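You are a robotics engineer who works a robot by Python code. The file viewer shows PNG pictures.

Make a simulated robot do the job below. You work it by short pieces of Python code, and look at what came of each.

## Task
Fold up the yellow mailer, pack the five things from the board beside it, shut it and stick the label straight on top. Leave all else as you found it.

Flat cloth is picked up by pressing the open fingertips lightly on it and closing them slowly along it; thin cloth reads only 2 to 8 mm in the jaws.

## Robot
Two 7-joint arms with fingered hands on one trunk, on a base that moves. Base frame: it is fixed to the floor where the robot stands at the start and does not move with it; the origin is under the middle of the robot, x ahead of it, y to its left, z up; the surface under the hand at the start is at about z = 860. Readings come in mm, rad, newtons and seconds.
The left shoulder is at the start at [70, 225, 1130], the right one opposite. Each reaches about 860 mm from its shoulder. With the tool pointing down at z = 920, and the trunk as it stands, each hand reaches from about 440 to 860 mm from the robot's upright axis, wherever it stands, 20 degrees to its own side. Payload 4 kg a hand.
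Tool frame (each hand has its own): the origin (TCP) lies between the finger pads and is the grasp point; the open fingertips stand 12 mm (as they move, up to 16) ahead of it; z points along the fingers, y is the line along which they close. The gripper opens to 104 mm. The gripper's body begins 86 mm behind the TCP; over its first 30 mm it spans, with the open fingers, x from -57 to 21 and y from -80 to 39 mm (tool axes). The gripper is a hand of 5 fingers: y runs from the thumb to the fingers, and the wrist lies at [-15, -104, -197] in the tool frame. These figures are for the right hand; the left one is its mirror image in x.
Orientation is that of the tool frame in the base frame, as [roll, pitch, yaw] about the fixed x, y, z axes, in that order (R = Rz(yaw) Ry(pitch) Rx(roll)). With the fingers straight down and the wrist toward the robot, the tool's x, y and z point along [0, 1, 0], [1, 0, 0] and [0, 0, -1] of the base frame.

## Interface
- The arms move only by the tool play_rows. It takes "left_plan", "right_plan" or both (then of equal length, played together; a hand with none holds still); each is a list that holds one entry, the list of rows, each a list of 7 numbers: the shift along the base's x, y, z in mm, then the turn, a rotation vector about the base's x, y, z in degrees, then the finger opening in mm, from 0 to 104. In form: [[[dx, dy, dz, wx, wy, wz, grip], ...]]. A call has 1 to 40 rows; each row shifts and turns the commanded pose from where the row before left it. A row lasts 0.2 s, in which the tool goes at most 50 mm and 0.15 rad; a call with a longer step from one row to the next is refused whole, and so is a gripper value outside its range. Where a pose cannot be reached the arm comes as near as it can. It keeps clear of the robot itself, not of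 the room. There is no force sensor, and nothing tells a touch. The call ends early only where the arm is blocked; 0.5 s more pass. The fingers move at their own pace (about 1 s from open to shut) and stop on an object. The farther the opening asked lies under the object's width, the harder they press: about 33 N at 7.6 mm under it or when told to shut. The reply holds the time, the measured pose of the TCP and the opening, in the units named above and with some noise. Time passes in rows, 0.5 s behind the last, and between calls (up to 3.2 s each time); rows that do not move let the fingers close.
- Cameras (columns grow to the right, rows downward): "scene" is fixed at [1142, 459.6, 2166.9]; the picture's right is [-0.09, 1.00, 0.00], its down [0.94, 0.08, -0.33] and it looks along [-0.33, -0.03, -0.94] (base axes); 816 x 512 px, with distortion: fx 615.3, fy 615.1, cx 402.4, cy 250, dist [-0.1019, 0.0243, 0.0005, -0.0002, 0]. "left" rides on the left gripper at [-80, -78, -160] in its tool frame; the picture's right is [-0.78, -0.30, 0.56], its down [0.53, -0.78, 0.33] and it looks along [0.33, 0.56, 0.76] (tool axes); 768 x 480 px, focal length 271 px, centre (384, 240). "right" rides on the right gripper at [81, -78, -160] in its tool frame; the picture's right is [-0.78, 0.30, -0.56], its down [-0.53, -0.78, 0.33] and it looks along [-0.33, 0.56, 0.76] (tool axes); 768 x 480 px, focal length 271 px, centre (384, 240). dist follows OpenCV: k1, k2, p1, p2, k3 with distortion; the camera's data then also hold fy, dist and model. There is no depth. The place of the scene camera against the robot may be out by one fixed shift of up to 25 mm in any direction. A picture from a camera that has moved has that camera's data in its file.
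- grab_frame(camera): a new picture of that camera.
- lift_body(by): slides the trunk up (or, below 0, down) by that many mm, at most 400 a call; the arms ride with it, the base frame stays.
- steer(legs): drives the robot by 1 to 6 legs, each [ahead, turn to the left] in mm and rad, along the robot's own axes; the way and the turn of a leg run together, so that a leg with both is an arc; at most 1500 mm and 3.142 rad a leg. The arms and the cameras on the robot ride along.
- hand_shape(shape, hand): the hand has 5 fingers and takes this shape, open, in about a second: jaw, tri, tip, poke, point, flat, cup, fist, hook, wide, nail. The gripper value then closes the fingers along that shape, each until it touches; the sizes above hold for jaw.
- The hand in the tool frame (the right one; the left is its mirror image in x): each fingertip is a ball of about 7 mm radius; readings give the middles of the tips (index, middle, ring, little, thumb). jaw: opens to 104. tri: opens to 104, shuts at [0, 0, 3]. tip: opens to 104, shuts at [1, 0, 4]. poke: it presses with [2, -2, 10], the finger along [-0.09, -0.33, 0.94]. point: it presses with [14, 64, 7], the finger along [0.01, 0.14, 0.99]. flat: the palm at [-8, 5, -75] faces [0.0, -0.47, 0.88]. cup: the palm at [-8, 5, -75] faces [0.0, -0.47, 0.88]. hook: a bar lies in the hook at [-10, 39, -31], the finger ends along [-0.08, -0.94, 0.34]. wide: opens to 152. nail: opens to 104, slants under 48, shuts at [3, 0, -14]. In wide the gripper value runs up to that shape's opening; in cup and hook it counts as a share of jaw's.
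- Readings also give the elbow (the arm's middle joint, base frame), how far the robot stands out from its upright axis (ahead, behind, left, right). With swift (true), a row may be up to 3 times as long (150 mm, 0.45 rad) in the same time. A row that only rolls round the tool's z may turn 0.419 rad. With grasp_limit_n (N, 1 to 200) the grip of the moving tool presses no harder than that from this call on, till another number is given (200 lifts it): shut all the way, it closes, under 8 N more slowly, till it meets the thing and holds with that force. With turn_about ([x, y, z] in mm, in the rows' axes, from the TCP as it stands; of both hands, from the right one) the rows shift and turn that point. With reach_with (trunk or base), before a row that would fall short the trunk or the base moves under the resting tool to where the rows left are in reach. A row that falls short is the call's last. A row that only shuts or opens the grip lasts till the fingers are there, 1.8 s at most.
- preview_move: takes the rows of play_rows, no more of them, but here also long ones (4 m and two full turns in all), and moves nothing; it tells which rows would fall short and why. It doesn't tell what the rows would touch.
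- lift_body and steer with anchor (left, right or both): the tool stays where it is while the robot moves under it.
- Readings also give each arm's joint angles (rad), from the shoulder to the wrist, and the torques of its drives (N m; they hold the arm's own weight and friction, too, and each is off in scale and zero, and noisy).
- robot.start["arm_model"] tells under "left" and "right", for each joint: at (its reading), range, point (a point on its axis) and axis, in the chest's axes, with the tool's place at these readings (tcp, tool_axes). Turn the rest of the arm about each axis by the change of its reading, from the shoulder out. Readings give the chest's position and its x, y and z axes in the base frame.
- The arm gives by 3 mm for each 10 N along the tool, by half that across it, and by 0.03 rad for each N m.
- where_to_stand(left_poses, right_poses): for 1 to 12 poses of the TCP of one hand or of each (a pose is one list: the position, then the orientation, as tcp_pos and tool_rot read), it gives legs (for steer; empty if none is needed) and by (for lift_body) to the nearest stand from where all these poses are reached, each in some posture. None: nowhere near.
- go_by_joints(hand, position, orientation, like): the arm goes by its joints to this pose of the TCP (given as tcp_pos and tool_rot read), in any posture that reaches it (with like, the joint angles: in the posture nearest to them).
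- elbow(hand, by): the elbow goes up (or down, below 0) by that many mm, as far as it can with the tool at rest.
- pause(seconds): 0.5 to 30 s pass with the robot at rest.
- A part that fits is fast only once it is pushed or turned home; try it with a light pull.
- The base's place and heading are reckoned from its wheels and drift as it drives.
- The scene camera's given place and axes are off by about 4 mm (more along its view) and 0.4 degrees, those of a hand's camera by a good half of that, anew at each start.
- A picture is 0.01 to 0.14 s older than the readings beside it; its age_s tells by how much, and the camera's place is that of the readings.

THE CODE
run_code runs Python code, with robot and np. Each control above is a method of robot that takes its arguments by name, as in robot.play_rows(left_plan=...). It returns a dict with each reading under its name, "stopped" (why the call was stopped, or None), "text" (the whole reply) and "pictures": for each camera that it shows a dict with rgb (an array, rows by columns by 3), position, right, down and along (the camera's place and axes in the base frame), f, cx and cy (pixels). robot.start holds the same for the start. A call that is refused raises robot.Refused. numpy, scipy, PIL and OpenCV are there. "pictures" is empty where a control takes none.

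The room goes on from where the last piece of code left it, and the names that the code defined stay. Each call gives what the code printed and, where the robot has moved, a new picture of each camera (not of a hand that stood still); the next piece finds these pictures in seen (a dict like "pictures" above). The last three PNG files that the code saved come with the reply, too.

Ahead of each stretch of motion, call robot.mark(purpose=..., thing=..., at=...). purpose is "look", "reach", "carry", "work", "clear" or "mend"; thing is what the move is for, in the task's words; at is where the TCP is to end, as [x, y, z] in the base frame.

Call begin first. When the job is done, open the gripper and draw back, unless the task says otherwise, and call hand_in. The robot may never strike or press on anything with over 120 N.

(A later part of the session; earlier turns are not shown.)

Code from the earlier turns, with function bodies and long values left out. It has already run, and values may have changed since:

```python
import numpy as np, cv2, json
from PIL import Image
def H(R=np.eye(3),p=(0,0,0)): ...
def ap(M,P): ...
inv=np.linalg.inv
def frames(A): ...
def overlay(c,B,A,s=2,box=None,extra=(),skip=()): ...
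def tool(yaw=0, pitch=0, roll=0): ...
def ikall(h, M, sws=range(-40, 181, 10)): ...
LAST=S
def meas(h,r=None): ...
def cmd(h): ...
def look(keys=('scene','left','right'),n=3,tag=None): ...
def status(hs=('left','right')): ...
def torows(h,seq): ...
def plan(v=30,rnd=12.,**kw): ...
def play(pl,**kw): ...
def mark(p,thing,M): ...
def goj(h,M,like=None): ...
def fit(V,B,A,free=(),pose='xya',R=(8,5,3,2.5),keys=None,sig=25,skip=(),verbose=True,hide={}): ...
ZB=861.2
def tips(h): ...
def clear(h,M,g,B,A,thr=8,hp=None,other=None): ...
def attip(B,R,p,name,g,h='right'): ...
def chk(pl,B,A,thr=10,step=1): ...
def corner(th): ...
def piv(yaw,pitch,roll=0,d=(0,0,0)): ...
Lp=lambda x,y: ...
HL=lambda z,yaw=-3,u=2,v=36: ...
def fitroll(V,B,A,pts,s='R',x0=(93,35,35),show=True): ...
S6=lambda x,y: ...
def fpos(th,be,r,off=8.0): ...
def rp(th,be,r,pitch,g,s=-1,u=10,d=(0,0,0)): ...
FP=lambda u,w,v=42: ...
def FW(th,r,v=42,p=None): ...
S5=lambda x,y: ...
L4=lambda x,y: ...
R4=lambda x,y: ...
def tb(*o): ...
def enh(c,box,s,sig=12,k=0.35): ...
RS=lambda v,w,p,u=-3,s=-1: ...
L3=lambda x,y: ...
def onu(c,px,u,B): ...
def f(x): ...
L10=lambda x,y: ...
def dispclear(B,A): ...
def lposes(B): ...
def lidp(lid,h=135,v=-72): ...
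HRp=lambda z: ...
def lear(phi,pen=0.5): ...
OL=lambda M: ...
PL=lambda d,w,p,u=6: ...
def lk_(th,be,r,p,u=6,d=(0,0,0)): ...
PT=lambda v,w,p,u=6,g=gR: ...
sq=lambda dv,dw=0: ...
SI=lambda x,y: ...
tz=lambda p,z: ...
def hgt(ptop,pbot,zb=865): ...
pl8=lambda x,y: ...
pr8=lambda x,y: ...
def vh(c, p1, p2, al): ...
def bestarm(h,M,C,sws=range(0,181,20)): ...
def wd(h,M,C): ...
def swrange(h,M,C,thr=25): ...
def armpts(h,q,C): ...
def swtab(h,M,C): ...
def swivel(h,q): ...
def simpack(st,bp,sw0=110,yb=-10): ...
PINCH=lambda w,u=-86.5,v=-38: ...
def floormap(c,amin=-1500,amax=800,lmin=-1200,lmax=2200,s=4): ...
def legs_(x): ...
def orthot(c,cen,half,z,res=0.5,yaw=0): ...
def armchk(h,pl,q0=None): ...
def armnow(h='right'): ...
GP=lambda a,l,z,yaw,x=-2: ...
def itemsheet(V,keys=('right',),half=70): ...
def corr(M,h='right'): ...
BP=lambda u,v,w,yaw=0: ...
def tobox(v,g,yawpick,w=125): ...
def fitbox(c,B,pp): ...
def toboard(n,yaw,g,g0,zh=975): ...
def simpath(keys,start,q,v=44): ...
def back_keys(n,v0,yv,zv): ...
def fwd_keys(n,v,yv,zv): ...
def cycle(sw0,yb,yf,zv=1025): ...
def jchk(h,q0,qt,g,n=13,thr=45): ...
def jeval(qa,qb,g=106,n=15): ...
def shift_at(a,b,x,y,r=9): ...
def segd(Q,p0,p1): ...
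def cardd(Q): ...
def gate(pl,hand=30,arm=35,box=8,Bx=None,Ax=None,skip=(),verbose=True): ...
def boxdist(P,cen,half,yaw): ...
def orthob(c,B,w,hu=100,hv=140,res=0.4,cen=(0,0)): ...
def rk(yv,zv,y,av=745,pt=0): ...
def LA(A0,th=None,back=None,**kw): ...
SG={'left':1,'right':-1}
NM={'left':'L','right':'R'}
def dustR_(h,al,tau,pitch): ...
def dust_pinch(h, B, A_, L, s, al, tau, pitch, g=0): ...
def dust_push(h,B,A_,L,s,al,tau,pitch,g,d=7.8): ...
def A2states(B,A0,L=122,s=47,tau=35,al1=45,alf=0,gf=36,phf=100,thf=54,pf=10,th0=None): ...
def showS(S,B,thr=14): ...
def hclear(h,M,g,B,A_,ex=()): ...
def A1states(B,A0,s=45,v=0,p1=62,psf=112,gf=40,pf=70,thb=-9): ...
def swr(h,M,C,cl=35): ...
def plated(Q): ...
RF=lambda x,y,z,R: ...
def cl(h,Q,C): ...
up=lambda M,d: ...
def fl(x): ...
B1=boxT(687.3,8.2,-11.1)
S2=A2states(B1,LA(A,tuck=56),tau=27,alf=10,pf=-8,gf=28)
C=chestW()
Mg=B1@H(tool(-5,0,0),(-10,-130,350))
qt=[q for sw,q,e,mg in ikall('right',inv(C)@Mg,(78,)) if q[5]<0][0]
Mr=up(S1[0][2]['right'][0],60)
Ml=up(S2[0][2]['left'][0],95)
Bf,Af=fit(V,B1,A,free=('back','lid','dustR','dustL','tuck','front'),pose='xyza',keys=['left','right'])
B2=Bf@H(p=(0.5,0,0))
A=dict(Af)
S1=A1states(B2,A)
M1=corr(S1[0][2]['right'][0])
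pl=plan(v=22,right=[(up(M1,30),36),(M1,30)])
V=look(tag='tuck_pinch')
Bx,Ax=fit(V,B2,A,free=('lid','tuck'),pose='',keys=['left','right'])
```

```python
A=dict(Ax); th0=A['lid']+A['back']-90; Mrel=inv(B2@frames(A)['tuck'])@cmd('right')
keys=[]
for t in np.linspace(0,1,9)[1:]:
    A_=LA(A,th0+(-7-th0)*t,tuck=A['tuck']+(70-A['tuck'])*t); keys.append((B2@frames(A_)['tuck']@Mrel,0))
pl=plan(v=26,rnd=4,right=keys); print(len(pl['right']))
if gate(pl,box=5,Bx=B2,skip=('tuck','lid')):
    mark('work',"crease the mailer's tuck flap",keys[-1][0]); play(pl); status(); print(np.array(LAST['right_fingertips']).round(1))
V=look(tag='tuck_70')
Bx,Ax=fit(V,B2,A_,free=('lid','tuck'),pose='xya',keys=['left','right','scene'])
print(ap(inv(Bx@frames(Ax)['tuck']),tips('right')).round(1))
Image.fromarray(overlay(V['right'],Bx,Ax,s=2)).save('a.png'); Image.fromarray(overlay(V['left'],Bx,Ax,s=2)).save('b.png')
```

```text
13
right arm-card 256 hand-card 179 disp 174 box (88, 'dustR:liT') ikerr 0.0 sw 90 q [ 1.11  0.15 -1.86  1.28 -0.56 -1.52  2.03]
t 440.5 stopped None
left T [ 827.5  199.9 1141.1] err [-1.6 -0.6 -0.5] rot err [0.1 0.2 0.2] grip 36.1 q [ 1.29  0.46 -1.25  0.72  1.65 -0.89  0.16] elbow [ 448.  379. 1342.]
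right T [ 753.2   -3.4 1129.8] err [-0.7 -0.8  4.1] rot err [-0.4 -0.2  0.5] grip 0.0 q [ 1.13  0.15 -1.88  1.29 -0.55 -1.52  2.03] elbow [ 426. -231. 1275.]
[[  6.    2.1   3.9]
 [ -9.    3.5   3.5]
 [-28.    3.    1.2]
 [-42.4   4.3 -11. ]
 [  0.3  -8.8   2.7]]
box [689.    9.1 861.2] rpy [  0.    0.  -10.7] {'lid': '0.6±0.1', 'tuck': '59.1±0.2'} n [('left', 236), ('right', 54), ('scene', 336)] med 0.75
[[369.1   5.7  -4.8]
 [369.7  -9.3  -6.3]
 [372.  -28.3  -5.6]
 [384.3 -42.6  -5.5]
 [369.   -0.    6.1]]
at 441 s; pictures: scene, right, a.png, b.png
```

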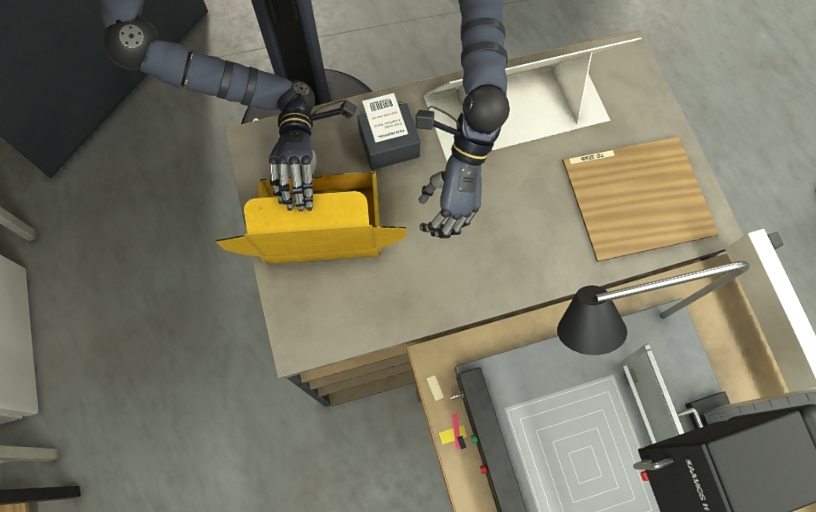

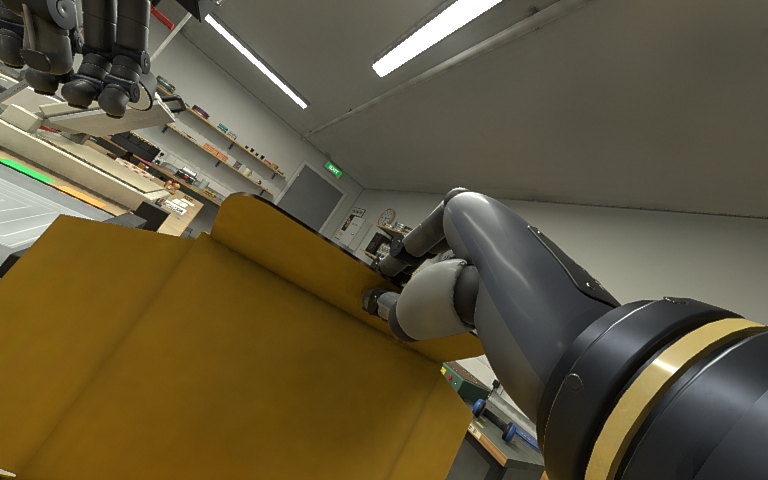

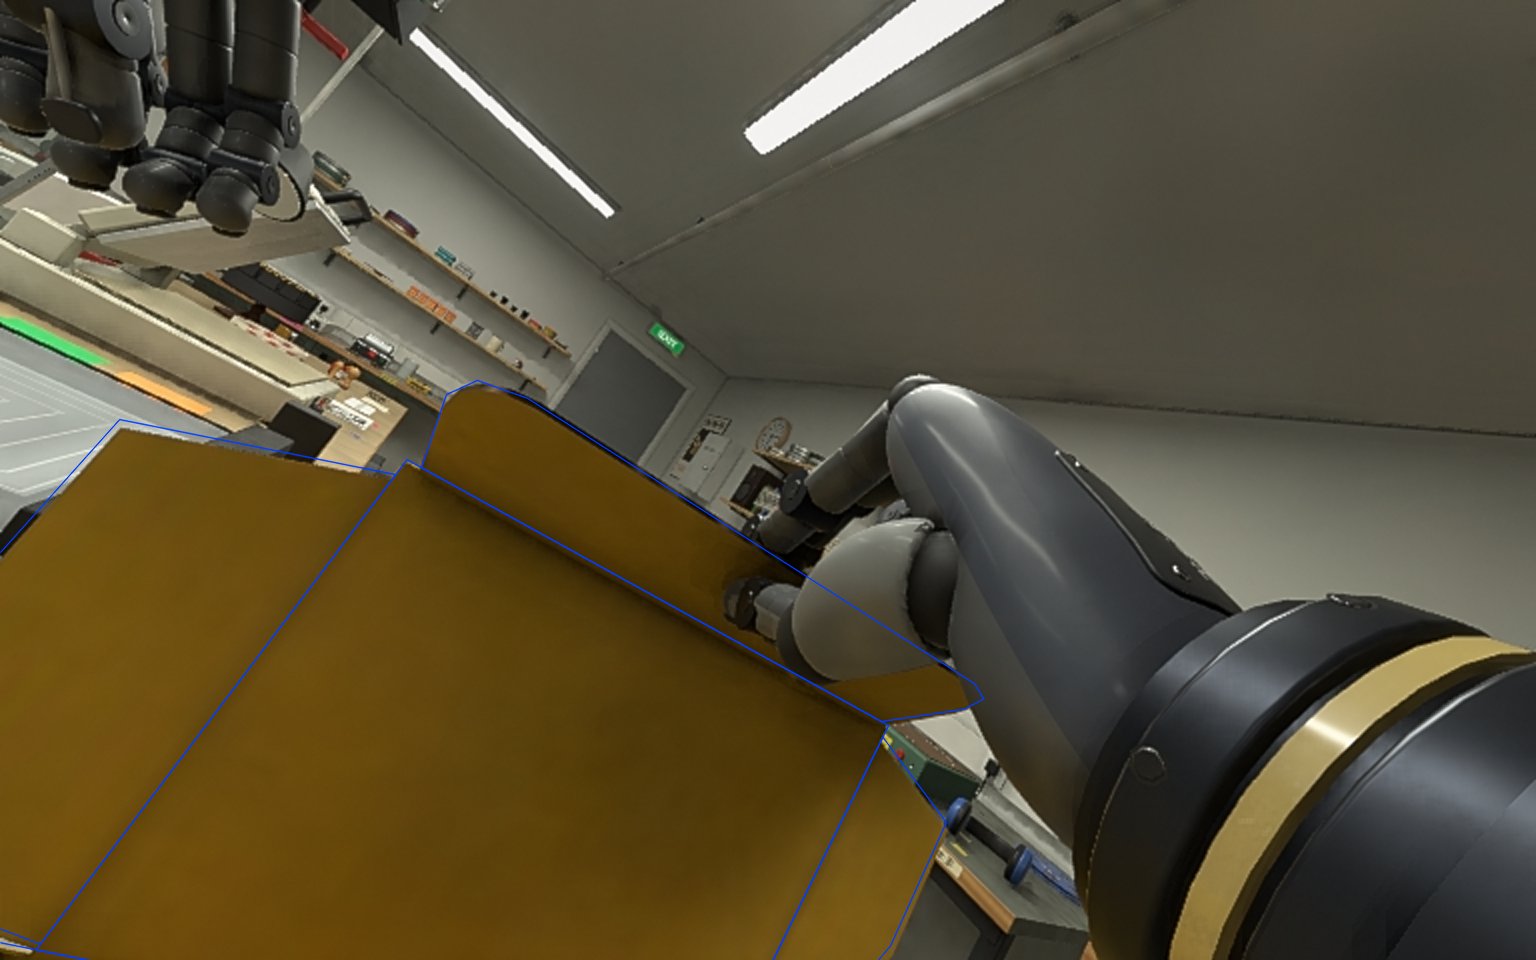

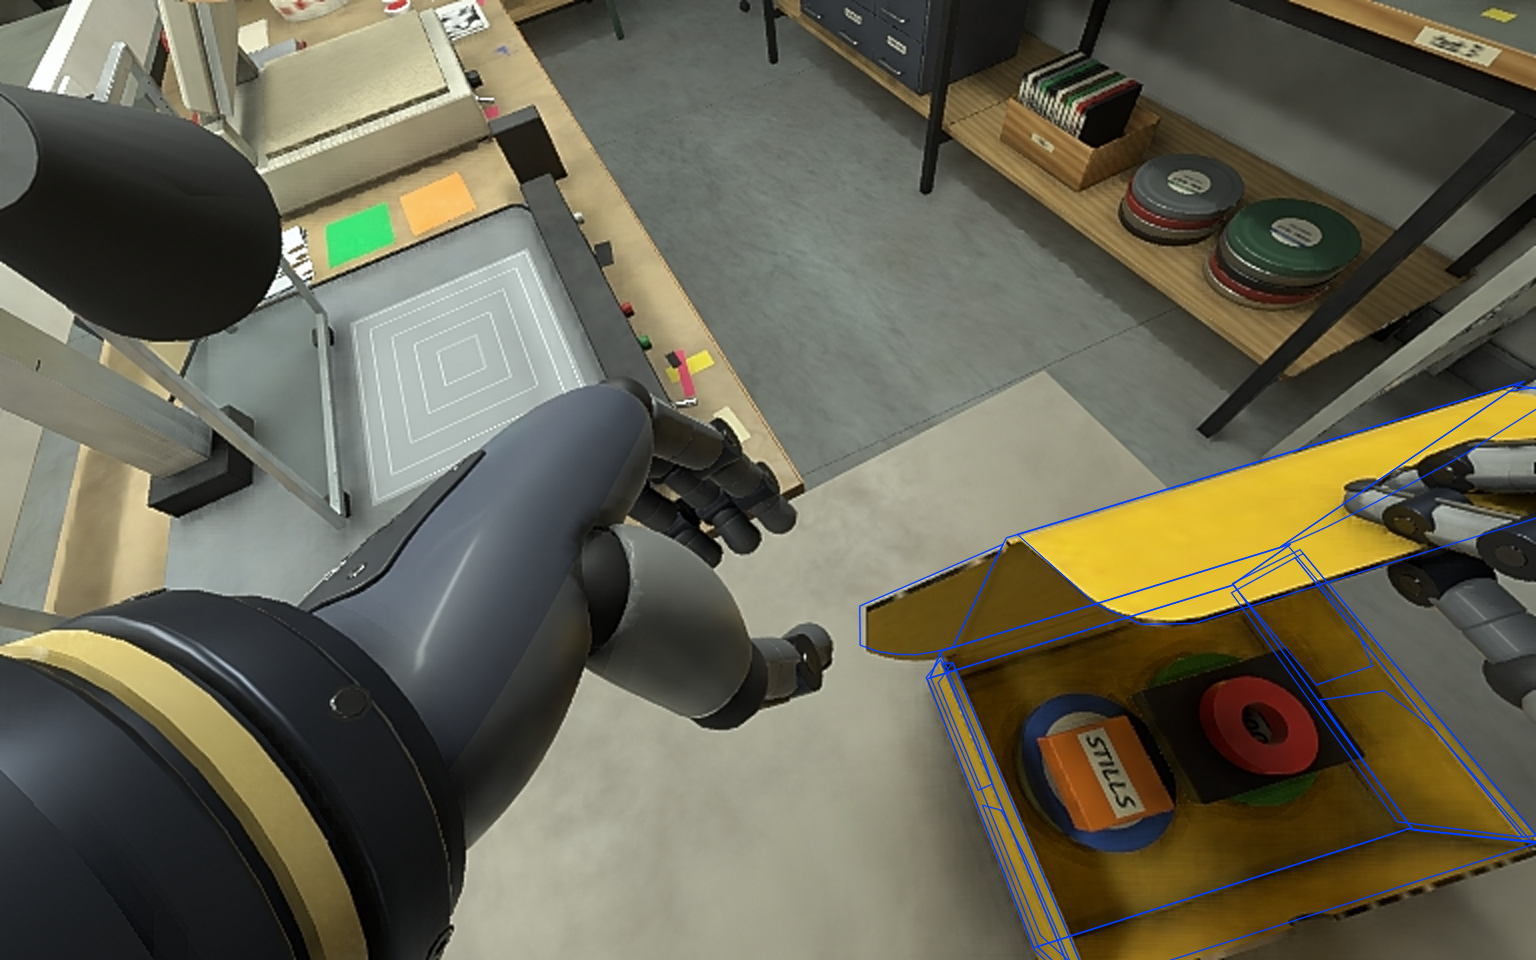

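```python
Bx,Ax=fit(V,B2,Ax,free=('lid','tuck'),pose='xya',keys=['left','right'])
tp=ap(inv(Bx@frames(Ax)['tuck']),tips('right')); print(tp.round(1))
B2=Bx; A=dict(Ax); th0=A['lid']+A['back']-90; s0=(tp[0][0]+tp[1][0])/2-324.1; v0=tp[0][1]
Rm=(inv(B2)@cmd('right'))[:3,:3]; p0=np.degrees(np.arctan2(Rm[0,2],-Rm[2,2])); print(th0,s0,p0)
dc=(cmd('right')[:3,3]-meas('right')[:3,3])*0.6
def tuck_push(ps,th,p,g,d=7.8):
    sc=s0-7*np.radians((ps+th-p)-(A['tuck']+th0-p0)); A_=LA(A,th,tuck=ps)
    return H(p=dc)@attip(B2,tool(0,p,0),ap(frames(A_)['tuck'],[324.1+sc,v0,-d]),'ix',g,'right'),g
keys=[tuck_push(A['tuck']+(114-A['tuck'])*t,th0+(-6-th0)*t,p0+(70-p0)*t,g) for t,g in zip(np.linspace(0,1,7)[1:],(8,16,24,32,40,40))]
seq=keys; print([np.round(r,1).tolist() for r in torows('right',seq)])
for (M,g),t in zip(keys,np.linspace(0,1,7)[1:]): print(clear('right',M,g,B2,LA(A,th0+(-6-th0)*t,tuck=A['tuck']+(114-A['tuck'])*t),thr=25))
pl={'right':seq}
if gate(pl,box=5,Bx=B2,skip=('tuck','lid')):
    mark('work',"crease the mailer's tuck flap",keys[-1][0]); play(pl); status(); print(np.array(LAST['right_fingertips']).round(1))
V=look(tag='tuck_112')
Bx,Ax=fit(V,B2,LA(A,-5,tuck=110),free=('lid','tuck'),pose='xya',keys=['left','right'])
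print(ap(inv(Bx@frames(Ax)['tuck']),tips('right')).round(1))
Image.fromarray(overlay(V['right'],Bx,Ax,s=2)).save('a.png'); Image.fromarray(overlay(V['left'],Bx,Ax,s=2)).save('b.png')
```

```text
box [685.6  10.  861.2] rpy [  0.    0.  -10.8] {'lid': '-0.6±0.1', 'tuck': '60.0±0.2'} n [('left', 254), ('right', 52)] med 0.74
[[369.3   5.6  -4.8]
 [369.9  -9.4  -6.3]
 [372.2 -28.4  -5.6]
 [384.5 -42.8  -5.5]
 [369.1  -0.2   6.1]]
-5.584596374829957 45.49818468286787 61.44968349361332
[[-6.6, -1.3, -9.6, 0.2, -1.4, 0.4, 8.0], [-4.1, -0.7, -10.1, 0.2, -1.4, -0.0, 16.0], [-2.9, -0.5, -10.4, 0.2, -1.4, 0.0, 24.0], [-1.7, -0.3, -10.5, 0.2, -1.4, -0.0, 32.0], [-0.5, -0.1, -10.5, 0.2, -1.4, -0.0, 40.0], [2.0, 0.3, -6.5, 0.2, -1.4, 0.0, 40.0]]
tuck:miT-3
tuck:miT-3
tuck:miT-3
tuck:miT-3
tuck:miT-3
tuck:miT-3
right arm-card 253 hand-card 177 disp 88 box (78, 'front:wrist') ikerr 0.0 sw 93 q [ 0.97  0.02 -1.97  0.97 -0.72 -1.57  2.24]
t 442.2 stopped None
left T [ 828.2  202.3 1142.7] err [-1.7  1.9  1.1] rot err [0.1 0.2 0.2] grip 36.1 q [ 1.29  0.46 -1.25  0.72  1.65 -0.89  0.16] elbow [ 448.  379. 1342.]
right T [ 738.7    0.7 1072.7] err [-1.8  0.6  4.7] rot err [ 0.3 -0.4  0.7] grip 49.6 q [ 0.98  0.03 -1.98  1.   -0.73 -1.58  2.24] elbow [ 403. -195. 1233.]
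[[  6.3  33.3   4.4]
 [-12.4  35.1   1.8]
 [-25.5  36.8  -2.1]
 [-42.6  30.  -11.2]
 [ -0.3 -28.3   2.6]]
box [685.6   9.9 861.2] rpy [  0.    0.  -10.9] {'lid': '-1.4±0.1', 'tuck': '121.6±1.5'} n [('left', 237), ('right', 43)] med 0.73
[[359.4   7.4 -20.3]
 [359.8 -11.4 -23.3]
 [361.2 -24.5 -27.1]
 [372.3 -41.7 -28.5]
 [404.    0.7  22.2]]
at 443 s; pictures: scene, right, a.png, b.png
```

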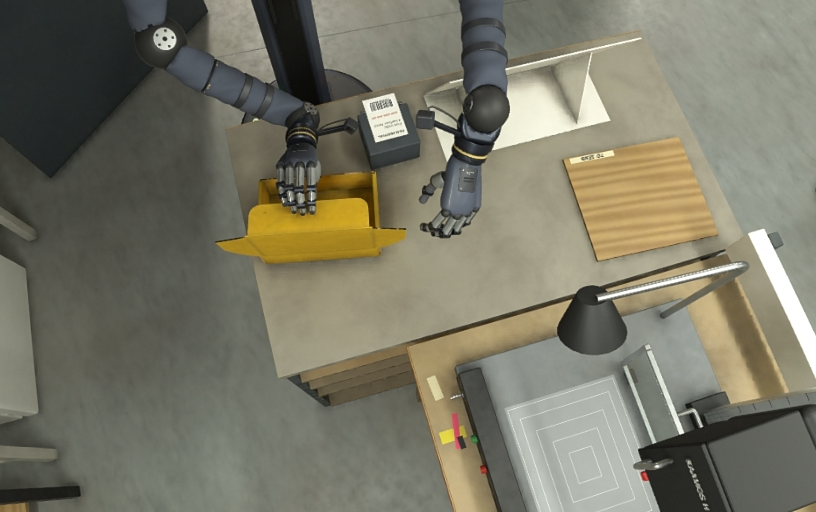

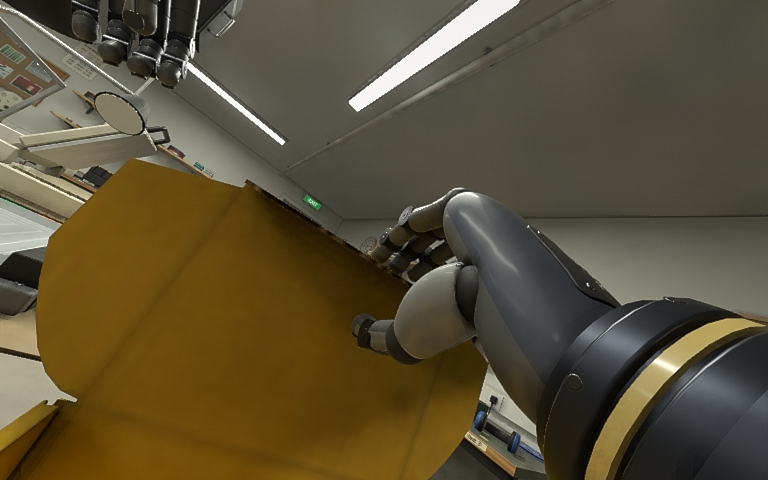

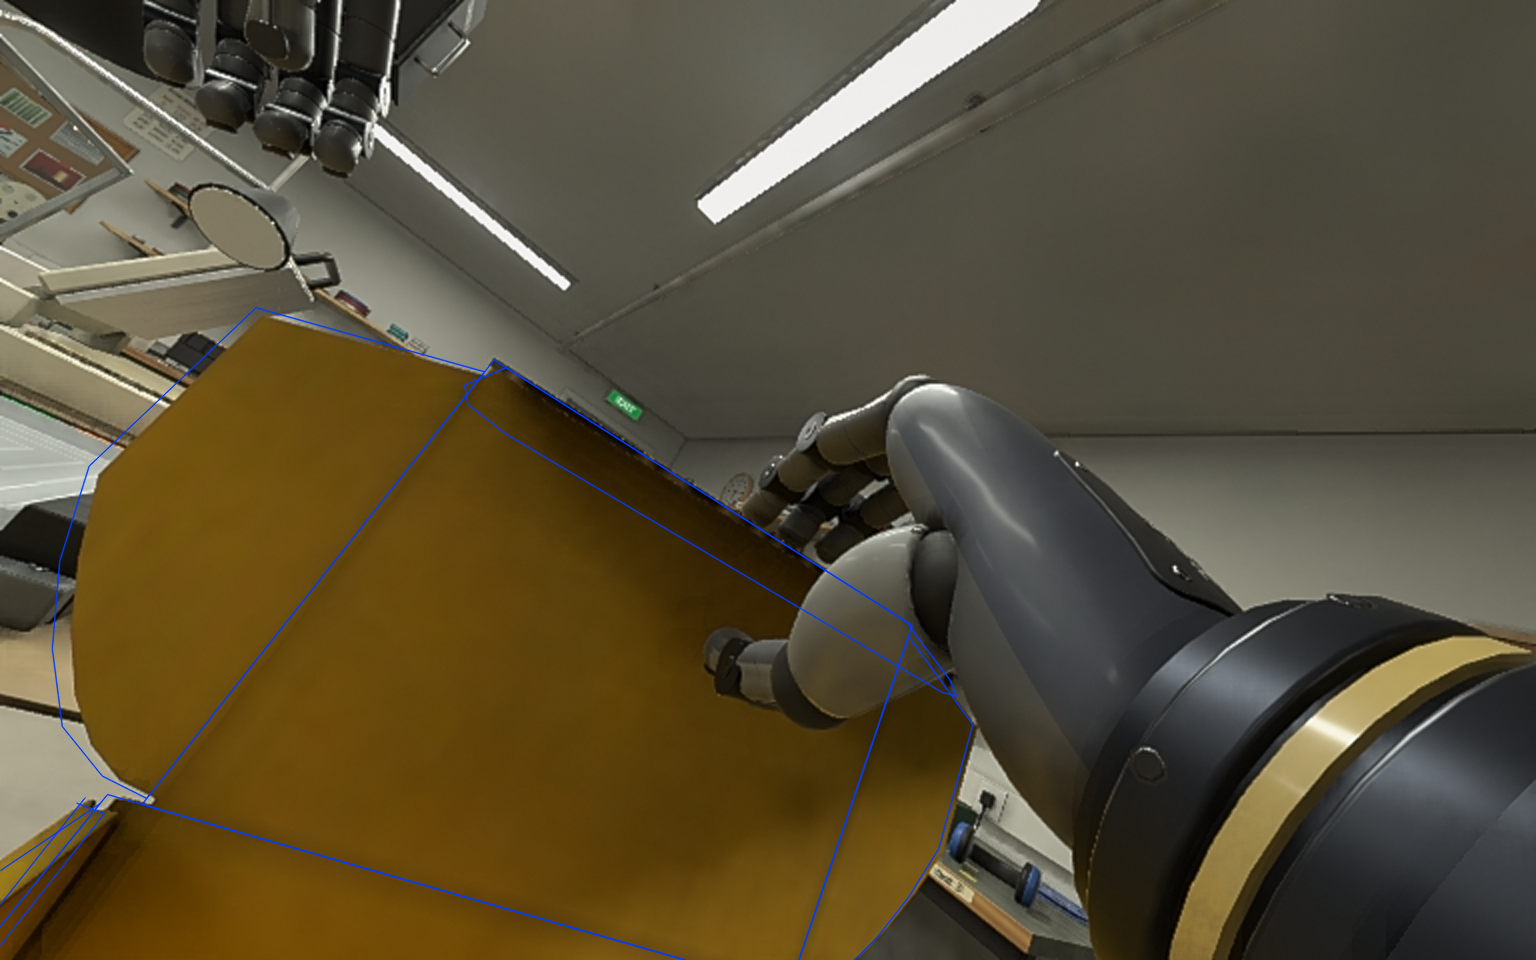

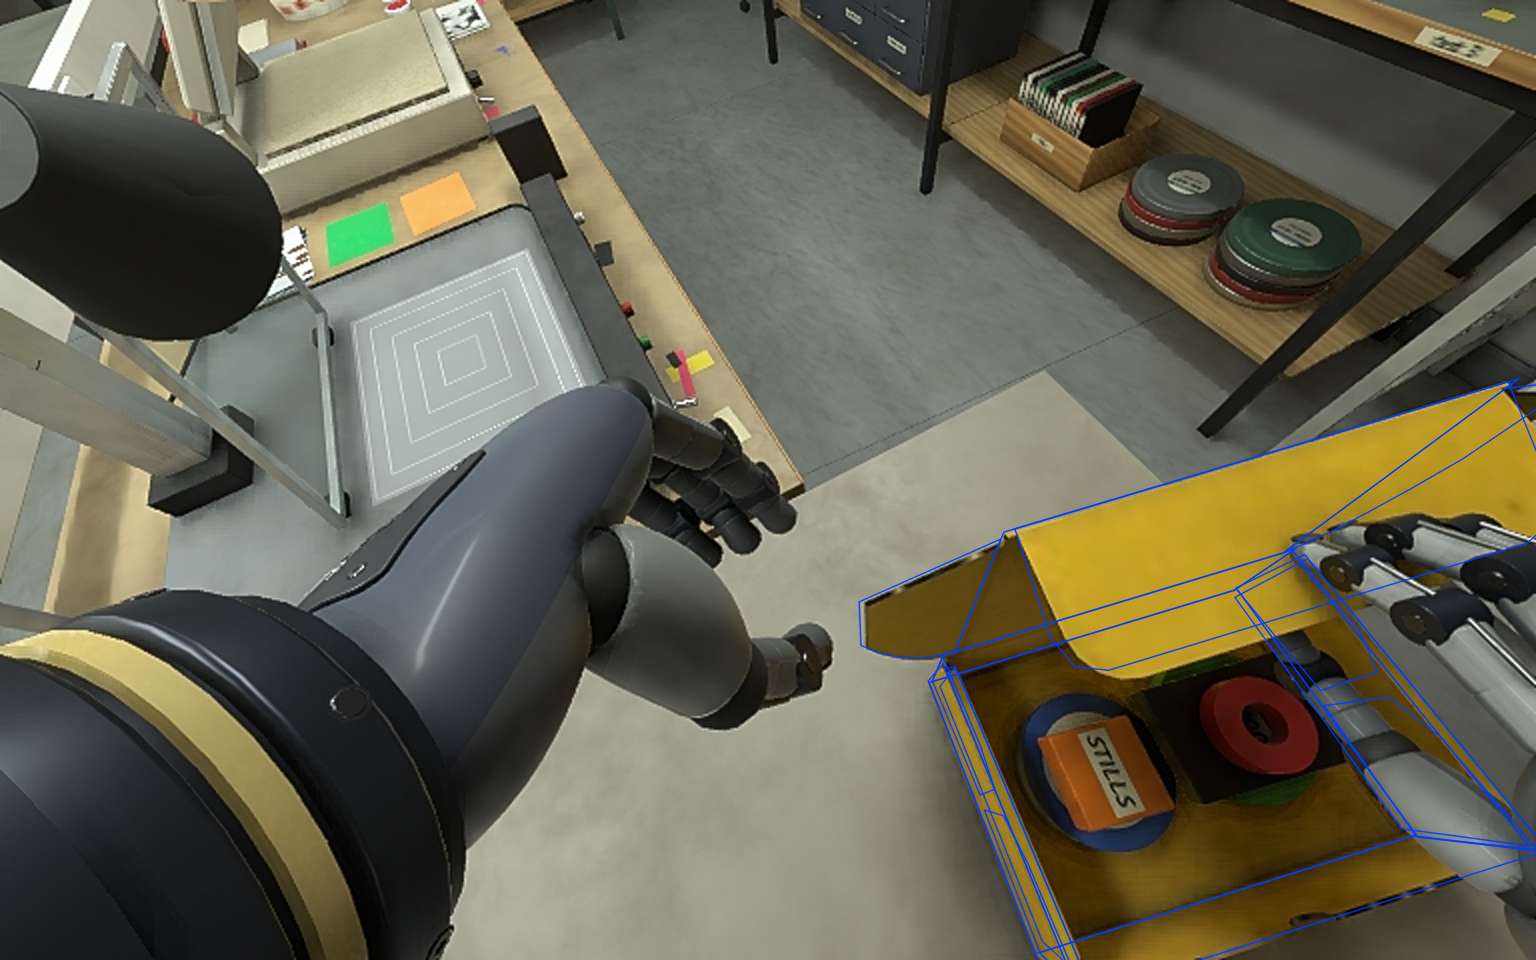

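```python
S2=A2states(B2,LA(A,-4,tuck=56,dustL=0,dustR=0),tau=27,alf=10,pf=-8,gf=28)
Mr=up(S2[0][2]['right'][0],75); Ml=up(S2[0][2]['left'][0],75)
k3=tuck_push(44,-5,50,40)
keys=[tuck_push(92,-6,66,40),tuck_push(68,-6,59,40),k3,(up(k3[0],55),40),(B2@H(tool(0,25,12),(35,-130,315)),36),(Mr,36)]
pl=plan(v=32,rnd=8,right=keys,left=[(Ml,36)]); print(len(pl['right']))
chk(pl,B2,LA(A,-5,tuck=54),thr=25)
if gate(pl,box=5,Bx=B2,skip=('tuck',)):
    mark('clear',"mailer's tuck flap",Mr); play(pl); status()
V=look(tag='pre_dust')
Bx,Ax=fit(V,B2,LA(A,-5,tuck=55),free=('lid','tuck','dustL','dustR'),pose='xya',keys=['left','right'])
Image.fromarray(overlay(V['right'],Bx,Ax,s=2)).save('a.png'); Image.fromarray(overlay(V['left'],Bx,Ax,s=2)).save('b.png')
```

```text
15
0  | r [ 54.   0. 219.] tuck:miT13 | l [105. 213. 280.] 
1  | r [ 55.   0. 237.] tuck:miM-2 | l [105. 213. 279.] 
2  | r [ 60.   0. 252.] tuck:liT-1 | l [104. 212. 277.] 
3  | r [ 51.   0. 268.] tuck:ixT5 | l [104. 212. 276.] 
4  | r [ 29.  -0. 287.] tuck:miT15 | l [104. 211. 275.] 
5  | r [ 23. -18. 297.] tuck:miT24 | l [103. 211. 274.] 
6  | r [ 26. -47. 302.] tuck:miT25 | l [103. 210. 272.] 
7  | r [ 29. -76. 306.]  | l [102. 210. 271.] 
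8  | r [  32. -105.  311.]  | l [102. 209. 270.] 
9  | r [  38. -132.  312.]  | l [102. 209. 268.] 
10  | r [  52. -150.  301.]  | l [101. 208. 267.] 
11  | r [  67. -167.  290.]  | l [101. 208. 266.] 
12  | r [  81. -185.  278.]  | l [100. 207. 264.] 
13  | r [  93. -199.  268.]  | l [100. 207. 263.] 
14  | r [ 100. -206.  263.]  | l [100. 206. 263.] 
right arm-card 253 hand-card 177 disp 111 box (31, 'lid:miT') ikerr 0.0 sw 94 q [ 1.37  0.82 -1.62  1.38  1.26 -0.65  1.07]
left arm-card 148 hand-card 205 disp 278 box (50, 'dustL:miT') ikerr 0.0 sw 76 q [ 1.26  0.47 -1.26  0.77  1.63 -0.84  0.18]
t 446.4 stopped None
left T [ 821.8  193.3 1123.3] err [-0.4 -0.7 -0.7] rot err [ 0.   0.3 -0.1] grip 36.1 q [ 1.26  0.47 -1.26  0.77  1.63 -0.85  0.19] elbow [ 445.  382. 1331.]
right T [ 743.5 -211.  1124.3] err [-1.3 -0.   0.3] rot err [ 0.2 -0.1  0.1] grip 36.1 q [ 1.39  0.82 -1.66  1.38  1.27 -0.63  1.08] elbow [ 368. -428. 1373.]
box [685.5   9.5 861.2] rpy [  0.    0.  -10.7] {'lid': '-0.3±0.1', 'tuck': '52.2±0.4', 'dustL': '0.1±0.6', 'dustR': '1.1±0.6'} n [('left', 252), ('right', 256)] med 0.96
at 446 s; pictures: scene, right, left, a.png, b.png
```

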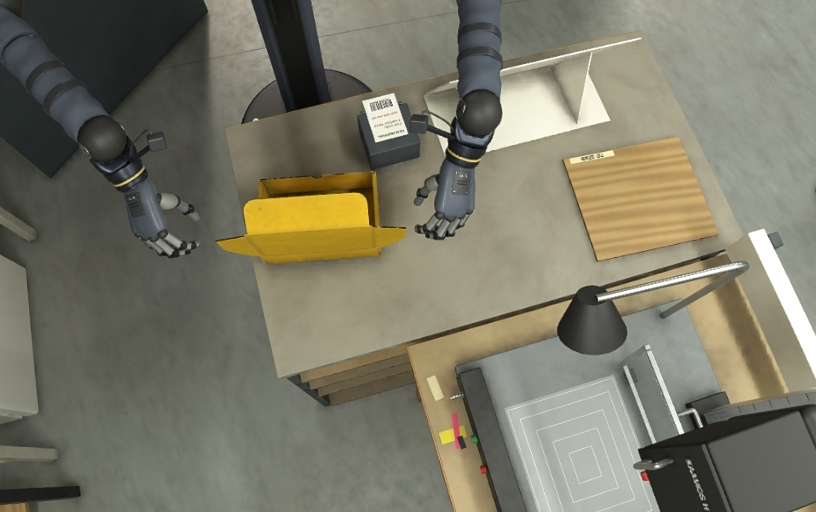

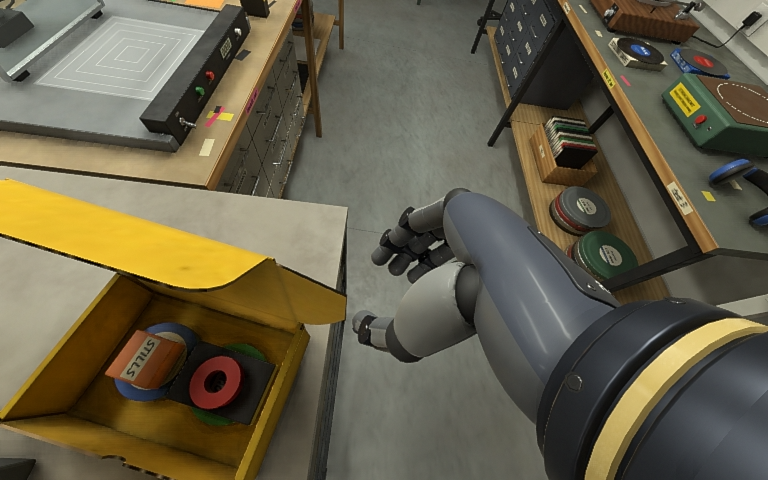

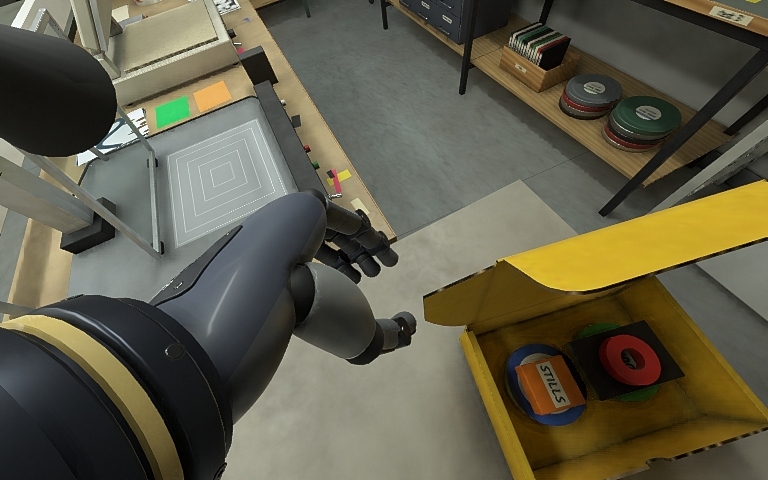

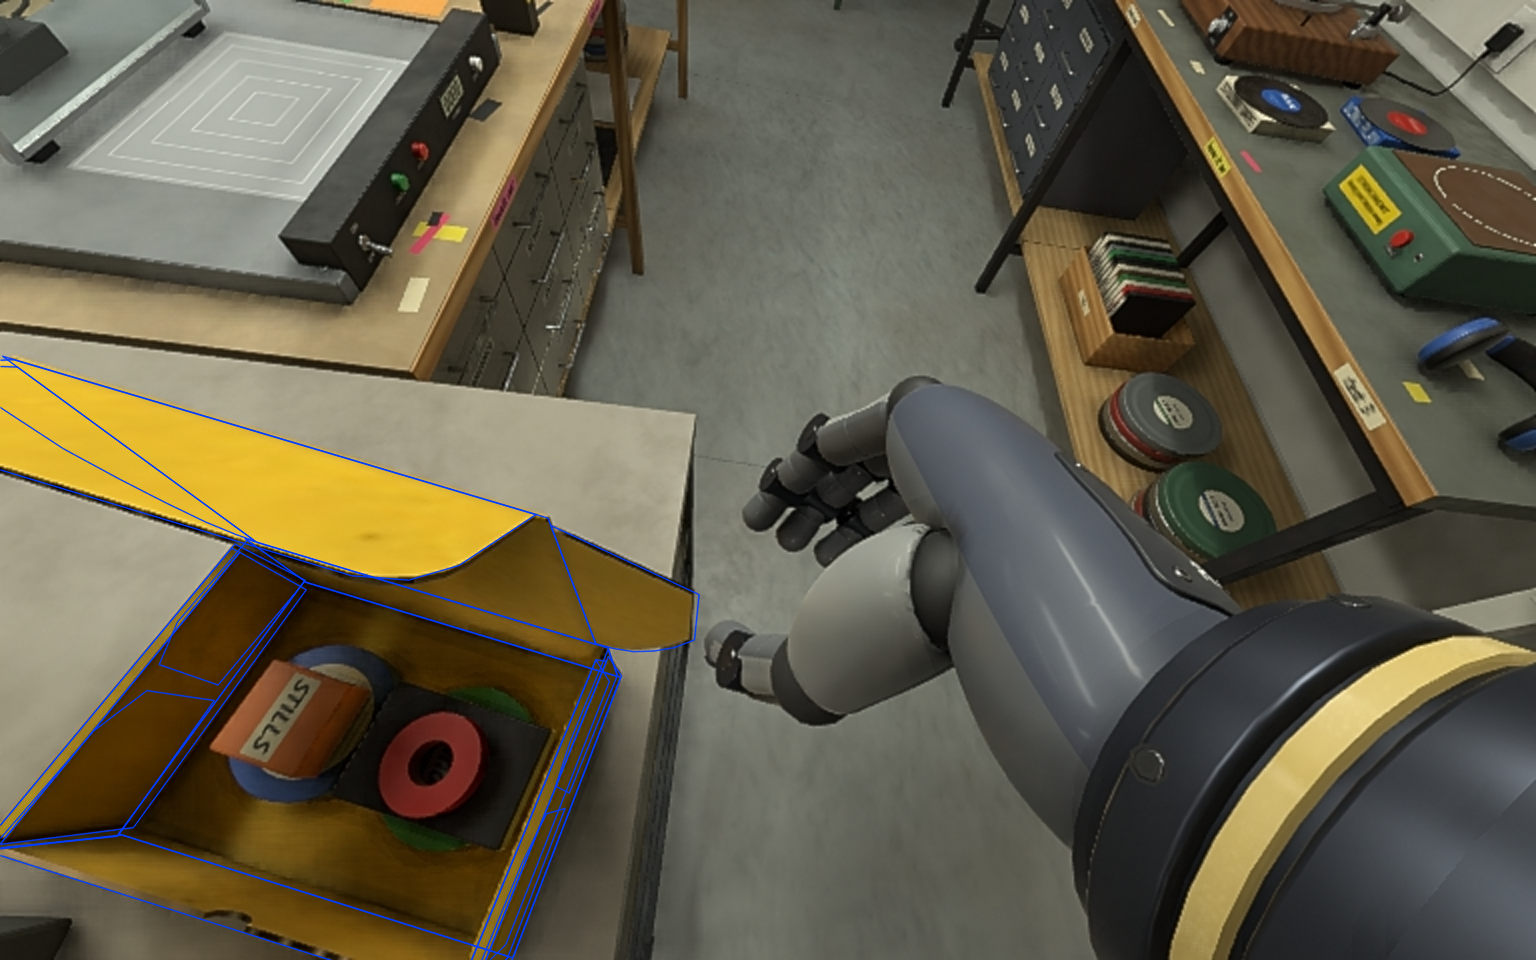

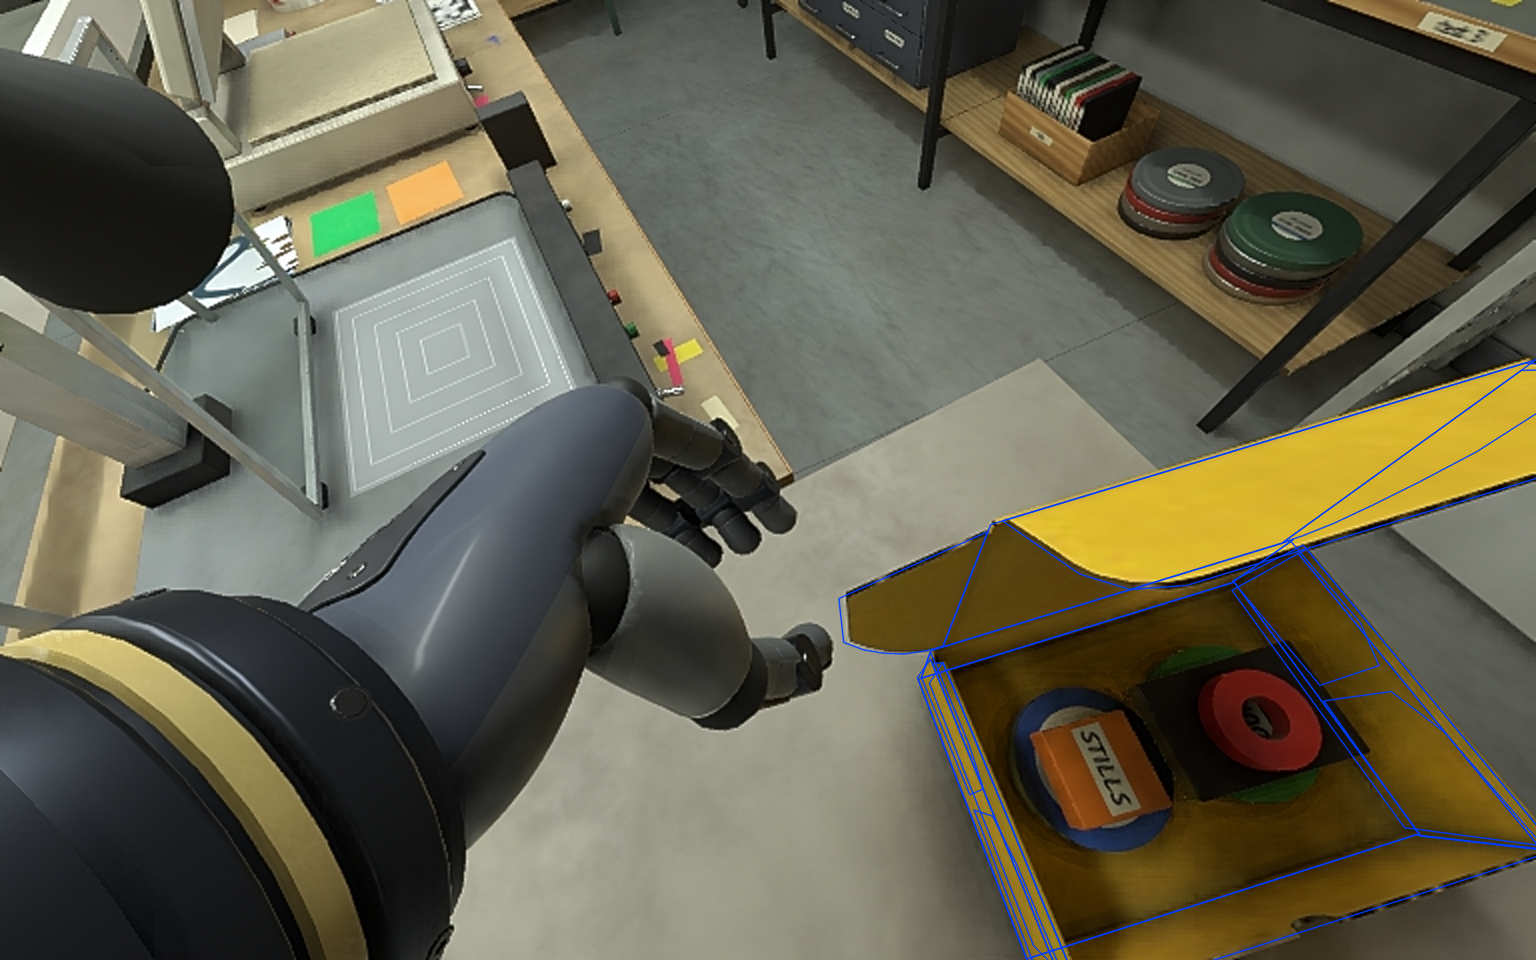

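```python
B2=Bx; A=dict(Ax); th0=A['lid']+A['back']-90
P0={h:corr(dust_pinch(h,B2,A,120,45,0.5,27,th0)@H(p=(0,2,0)),h) for h in SG}
pl=plan(v=22,**{h:[(up(P0[h],35),36),(P0[h],28)] for h in SG})
chk(pl,B2,A,thr=25)
if gate(pl,box=5,Bx=B2):
    mark('reach',"mailer's dust flaps",P0['right'])
    play(pl); play({h:[(P0[h],0),(P0[h],0)] for h in SG},grasp_limit_n=20); status()
V=look(tag='dust_pinch')
Bx,Ax=fit(V,B2,A,free=('lid','tuck','dustL','dustR'),pose='xya',keys=['left','right'])
for h in SG: print(h,np.array(LAST[h+'_fingertips']).round(1).tolist(),'\n',(ap(inv(Bx@frames(Ax)['dust'+NM[h]]),tips(h))-[158.4,SG[h]*118,0]).round(1).tolist())
Image.fromarray(overlay(V['right'],Bx,Ax,s=2)).save('a.png'); Image.fromarray(overlay(V['left'],Bx,Ax,s=2)).save('b.png')
```

```text
0  | l [102. 203. 256.]  | r [ 100. -203.  256.] 
1  | l [104. 196. 242.]  | r [ 103. -196.  242.] 
2  | l [106. 188. 228.] dustL:thT22 | r [ 106. -188.  228.] dustR:thT21
3  | l [106. 181. 214.] dustL:thT14 | r [ 106. -181.  214.] dustR:thT13
4  | l [105. 174. 201.] dustL:thT12 | r [ 105. -174.  200.] dustR:thT11
5  | l [105. 171. 194.] dustL:thT11 | r [ 105. -170.  193.] dustR:thT10
left arm-card 106 hand-card 176 disp 240 box (11, 'dustL:thT') ikerr 0.0 sw 72 q [ 1.19  0.29 -1.22  0.51  1.68 -0.8  -0.01]
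right arm-card 557 hand-card 495 disp 361 box (10, 'dustR:thT') ikerr 0.0 sw 97 q [ 1.28  0.66 -1.67  1.18  1.32 -0.53  0.99]
t 450.7 stopped None
left T [ 820.3  156.7 1054.9] err [ 0.7 -1.1 -0.6] rot err [-0.2  0.1 -0.1] grip 0.0 q [ 1.18  0.29 -1.2   0.52  1.66 -0.8  -0.01] elbow [ 451.  322. 1302.]
right T [ 755.5 -178.6 1055.5] err [-1.  -1.6  1. ] rot err [ 0.2 -0.1 -0.1] grip 0.0 q [ 1.29  0.67 -1.69  1.2   1.31 -0.53  1.01] elbow [ 386. -392. 1343.]
box [686.2   8.9 861.2] rpy [  0.    0.  -10.6] {'lid': '-1.2±0.1', 'tuck': '54.4±0.3', 'dustL': '-6.3±0.9', 'dustR': '-2.8±0.9'} n [('left', 168), ('right', 188)] med 0.8
left [[-4.2, 4.3, 5.3], [10.7, 5.9, 3.5], [27.6, -0.1, 0.2], [43.1, 2.7, -11.9], [0.0, -7.0, 1.5]] 
 [[118.3, 46.0, 0.2], [113.1, 60.1, 0.2], [108.3, 75.9, 8.0], [112.0, 95.4, 7.4], [119.6, 50.1, 12.1]]
right [[6.7, 7.4, 3.6], [-12.5, 7.4, 5.6], [-27.4, 1.5, -0.4], [-41.2, 2.7, -12.2], [0.2, -5.4, 3.0]] 
 [[121.4, -46.3, -3.4], [110.8, -62.4, -2.6], [109.2, -78.0, 4.2], [113.4, -95.8, 4.2], [118.7, -51.6, 9.7]]
at 451 s; pictures: scene, right, left, a.png, b.png
```

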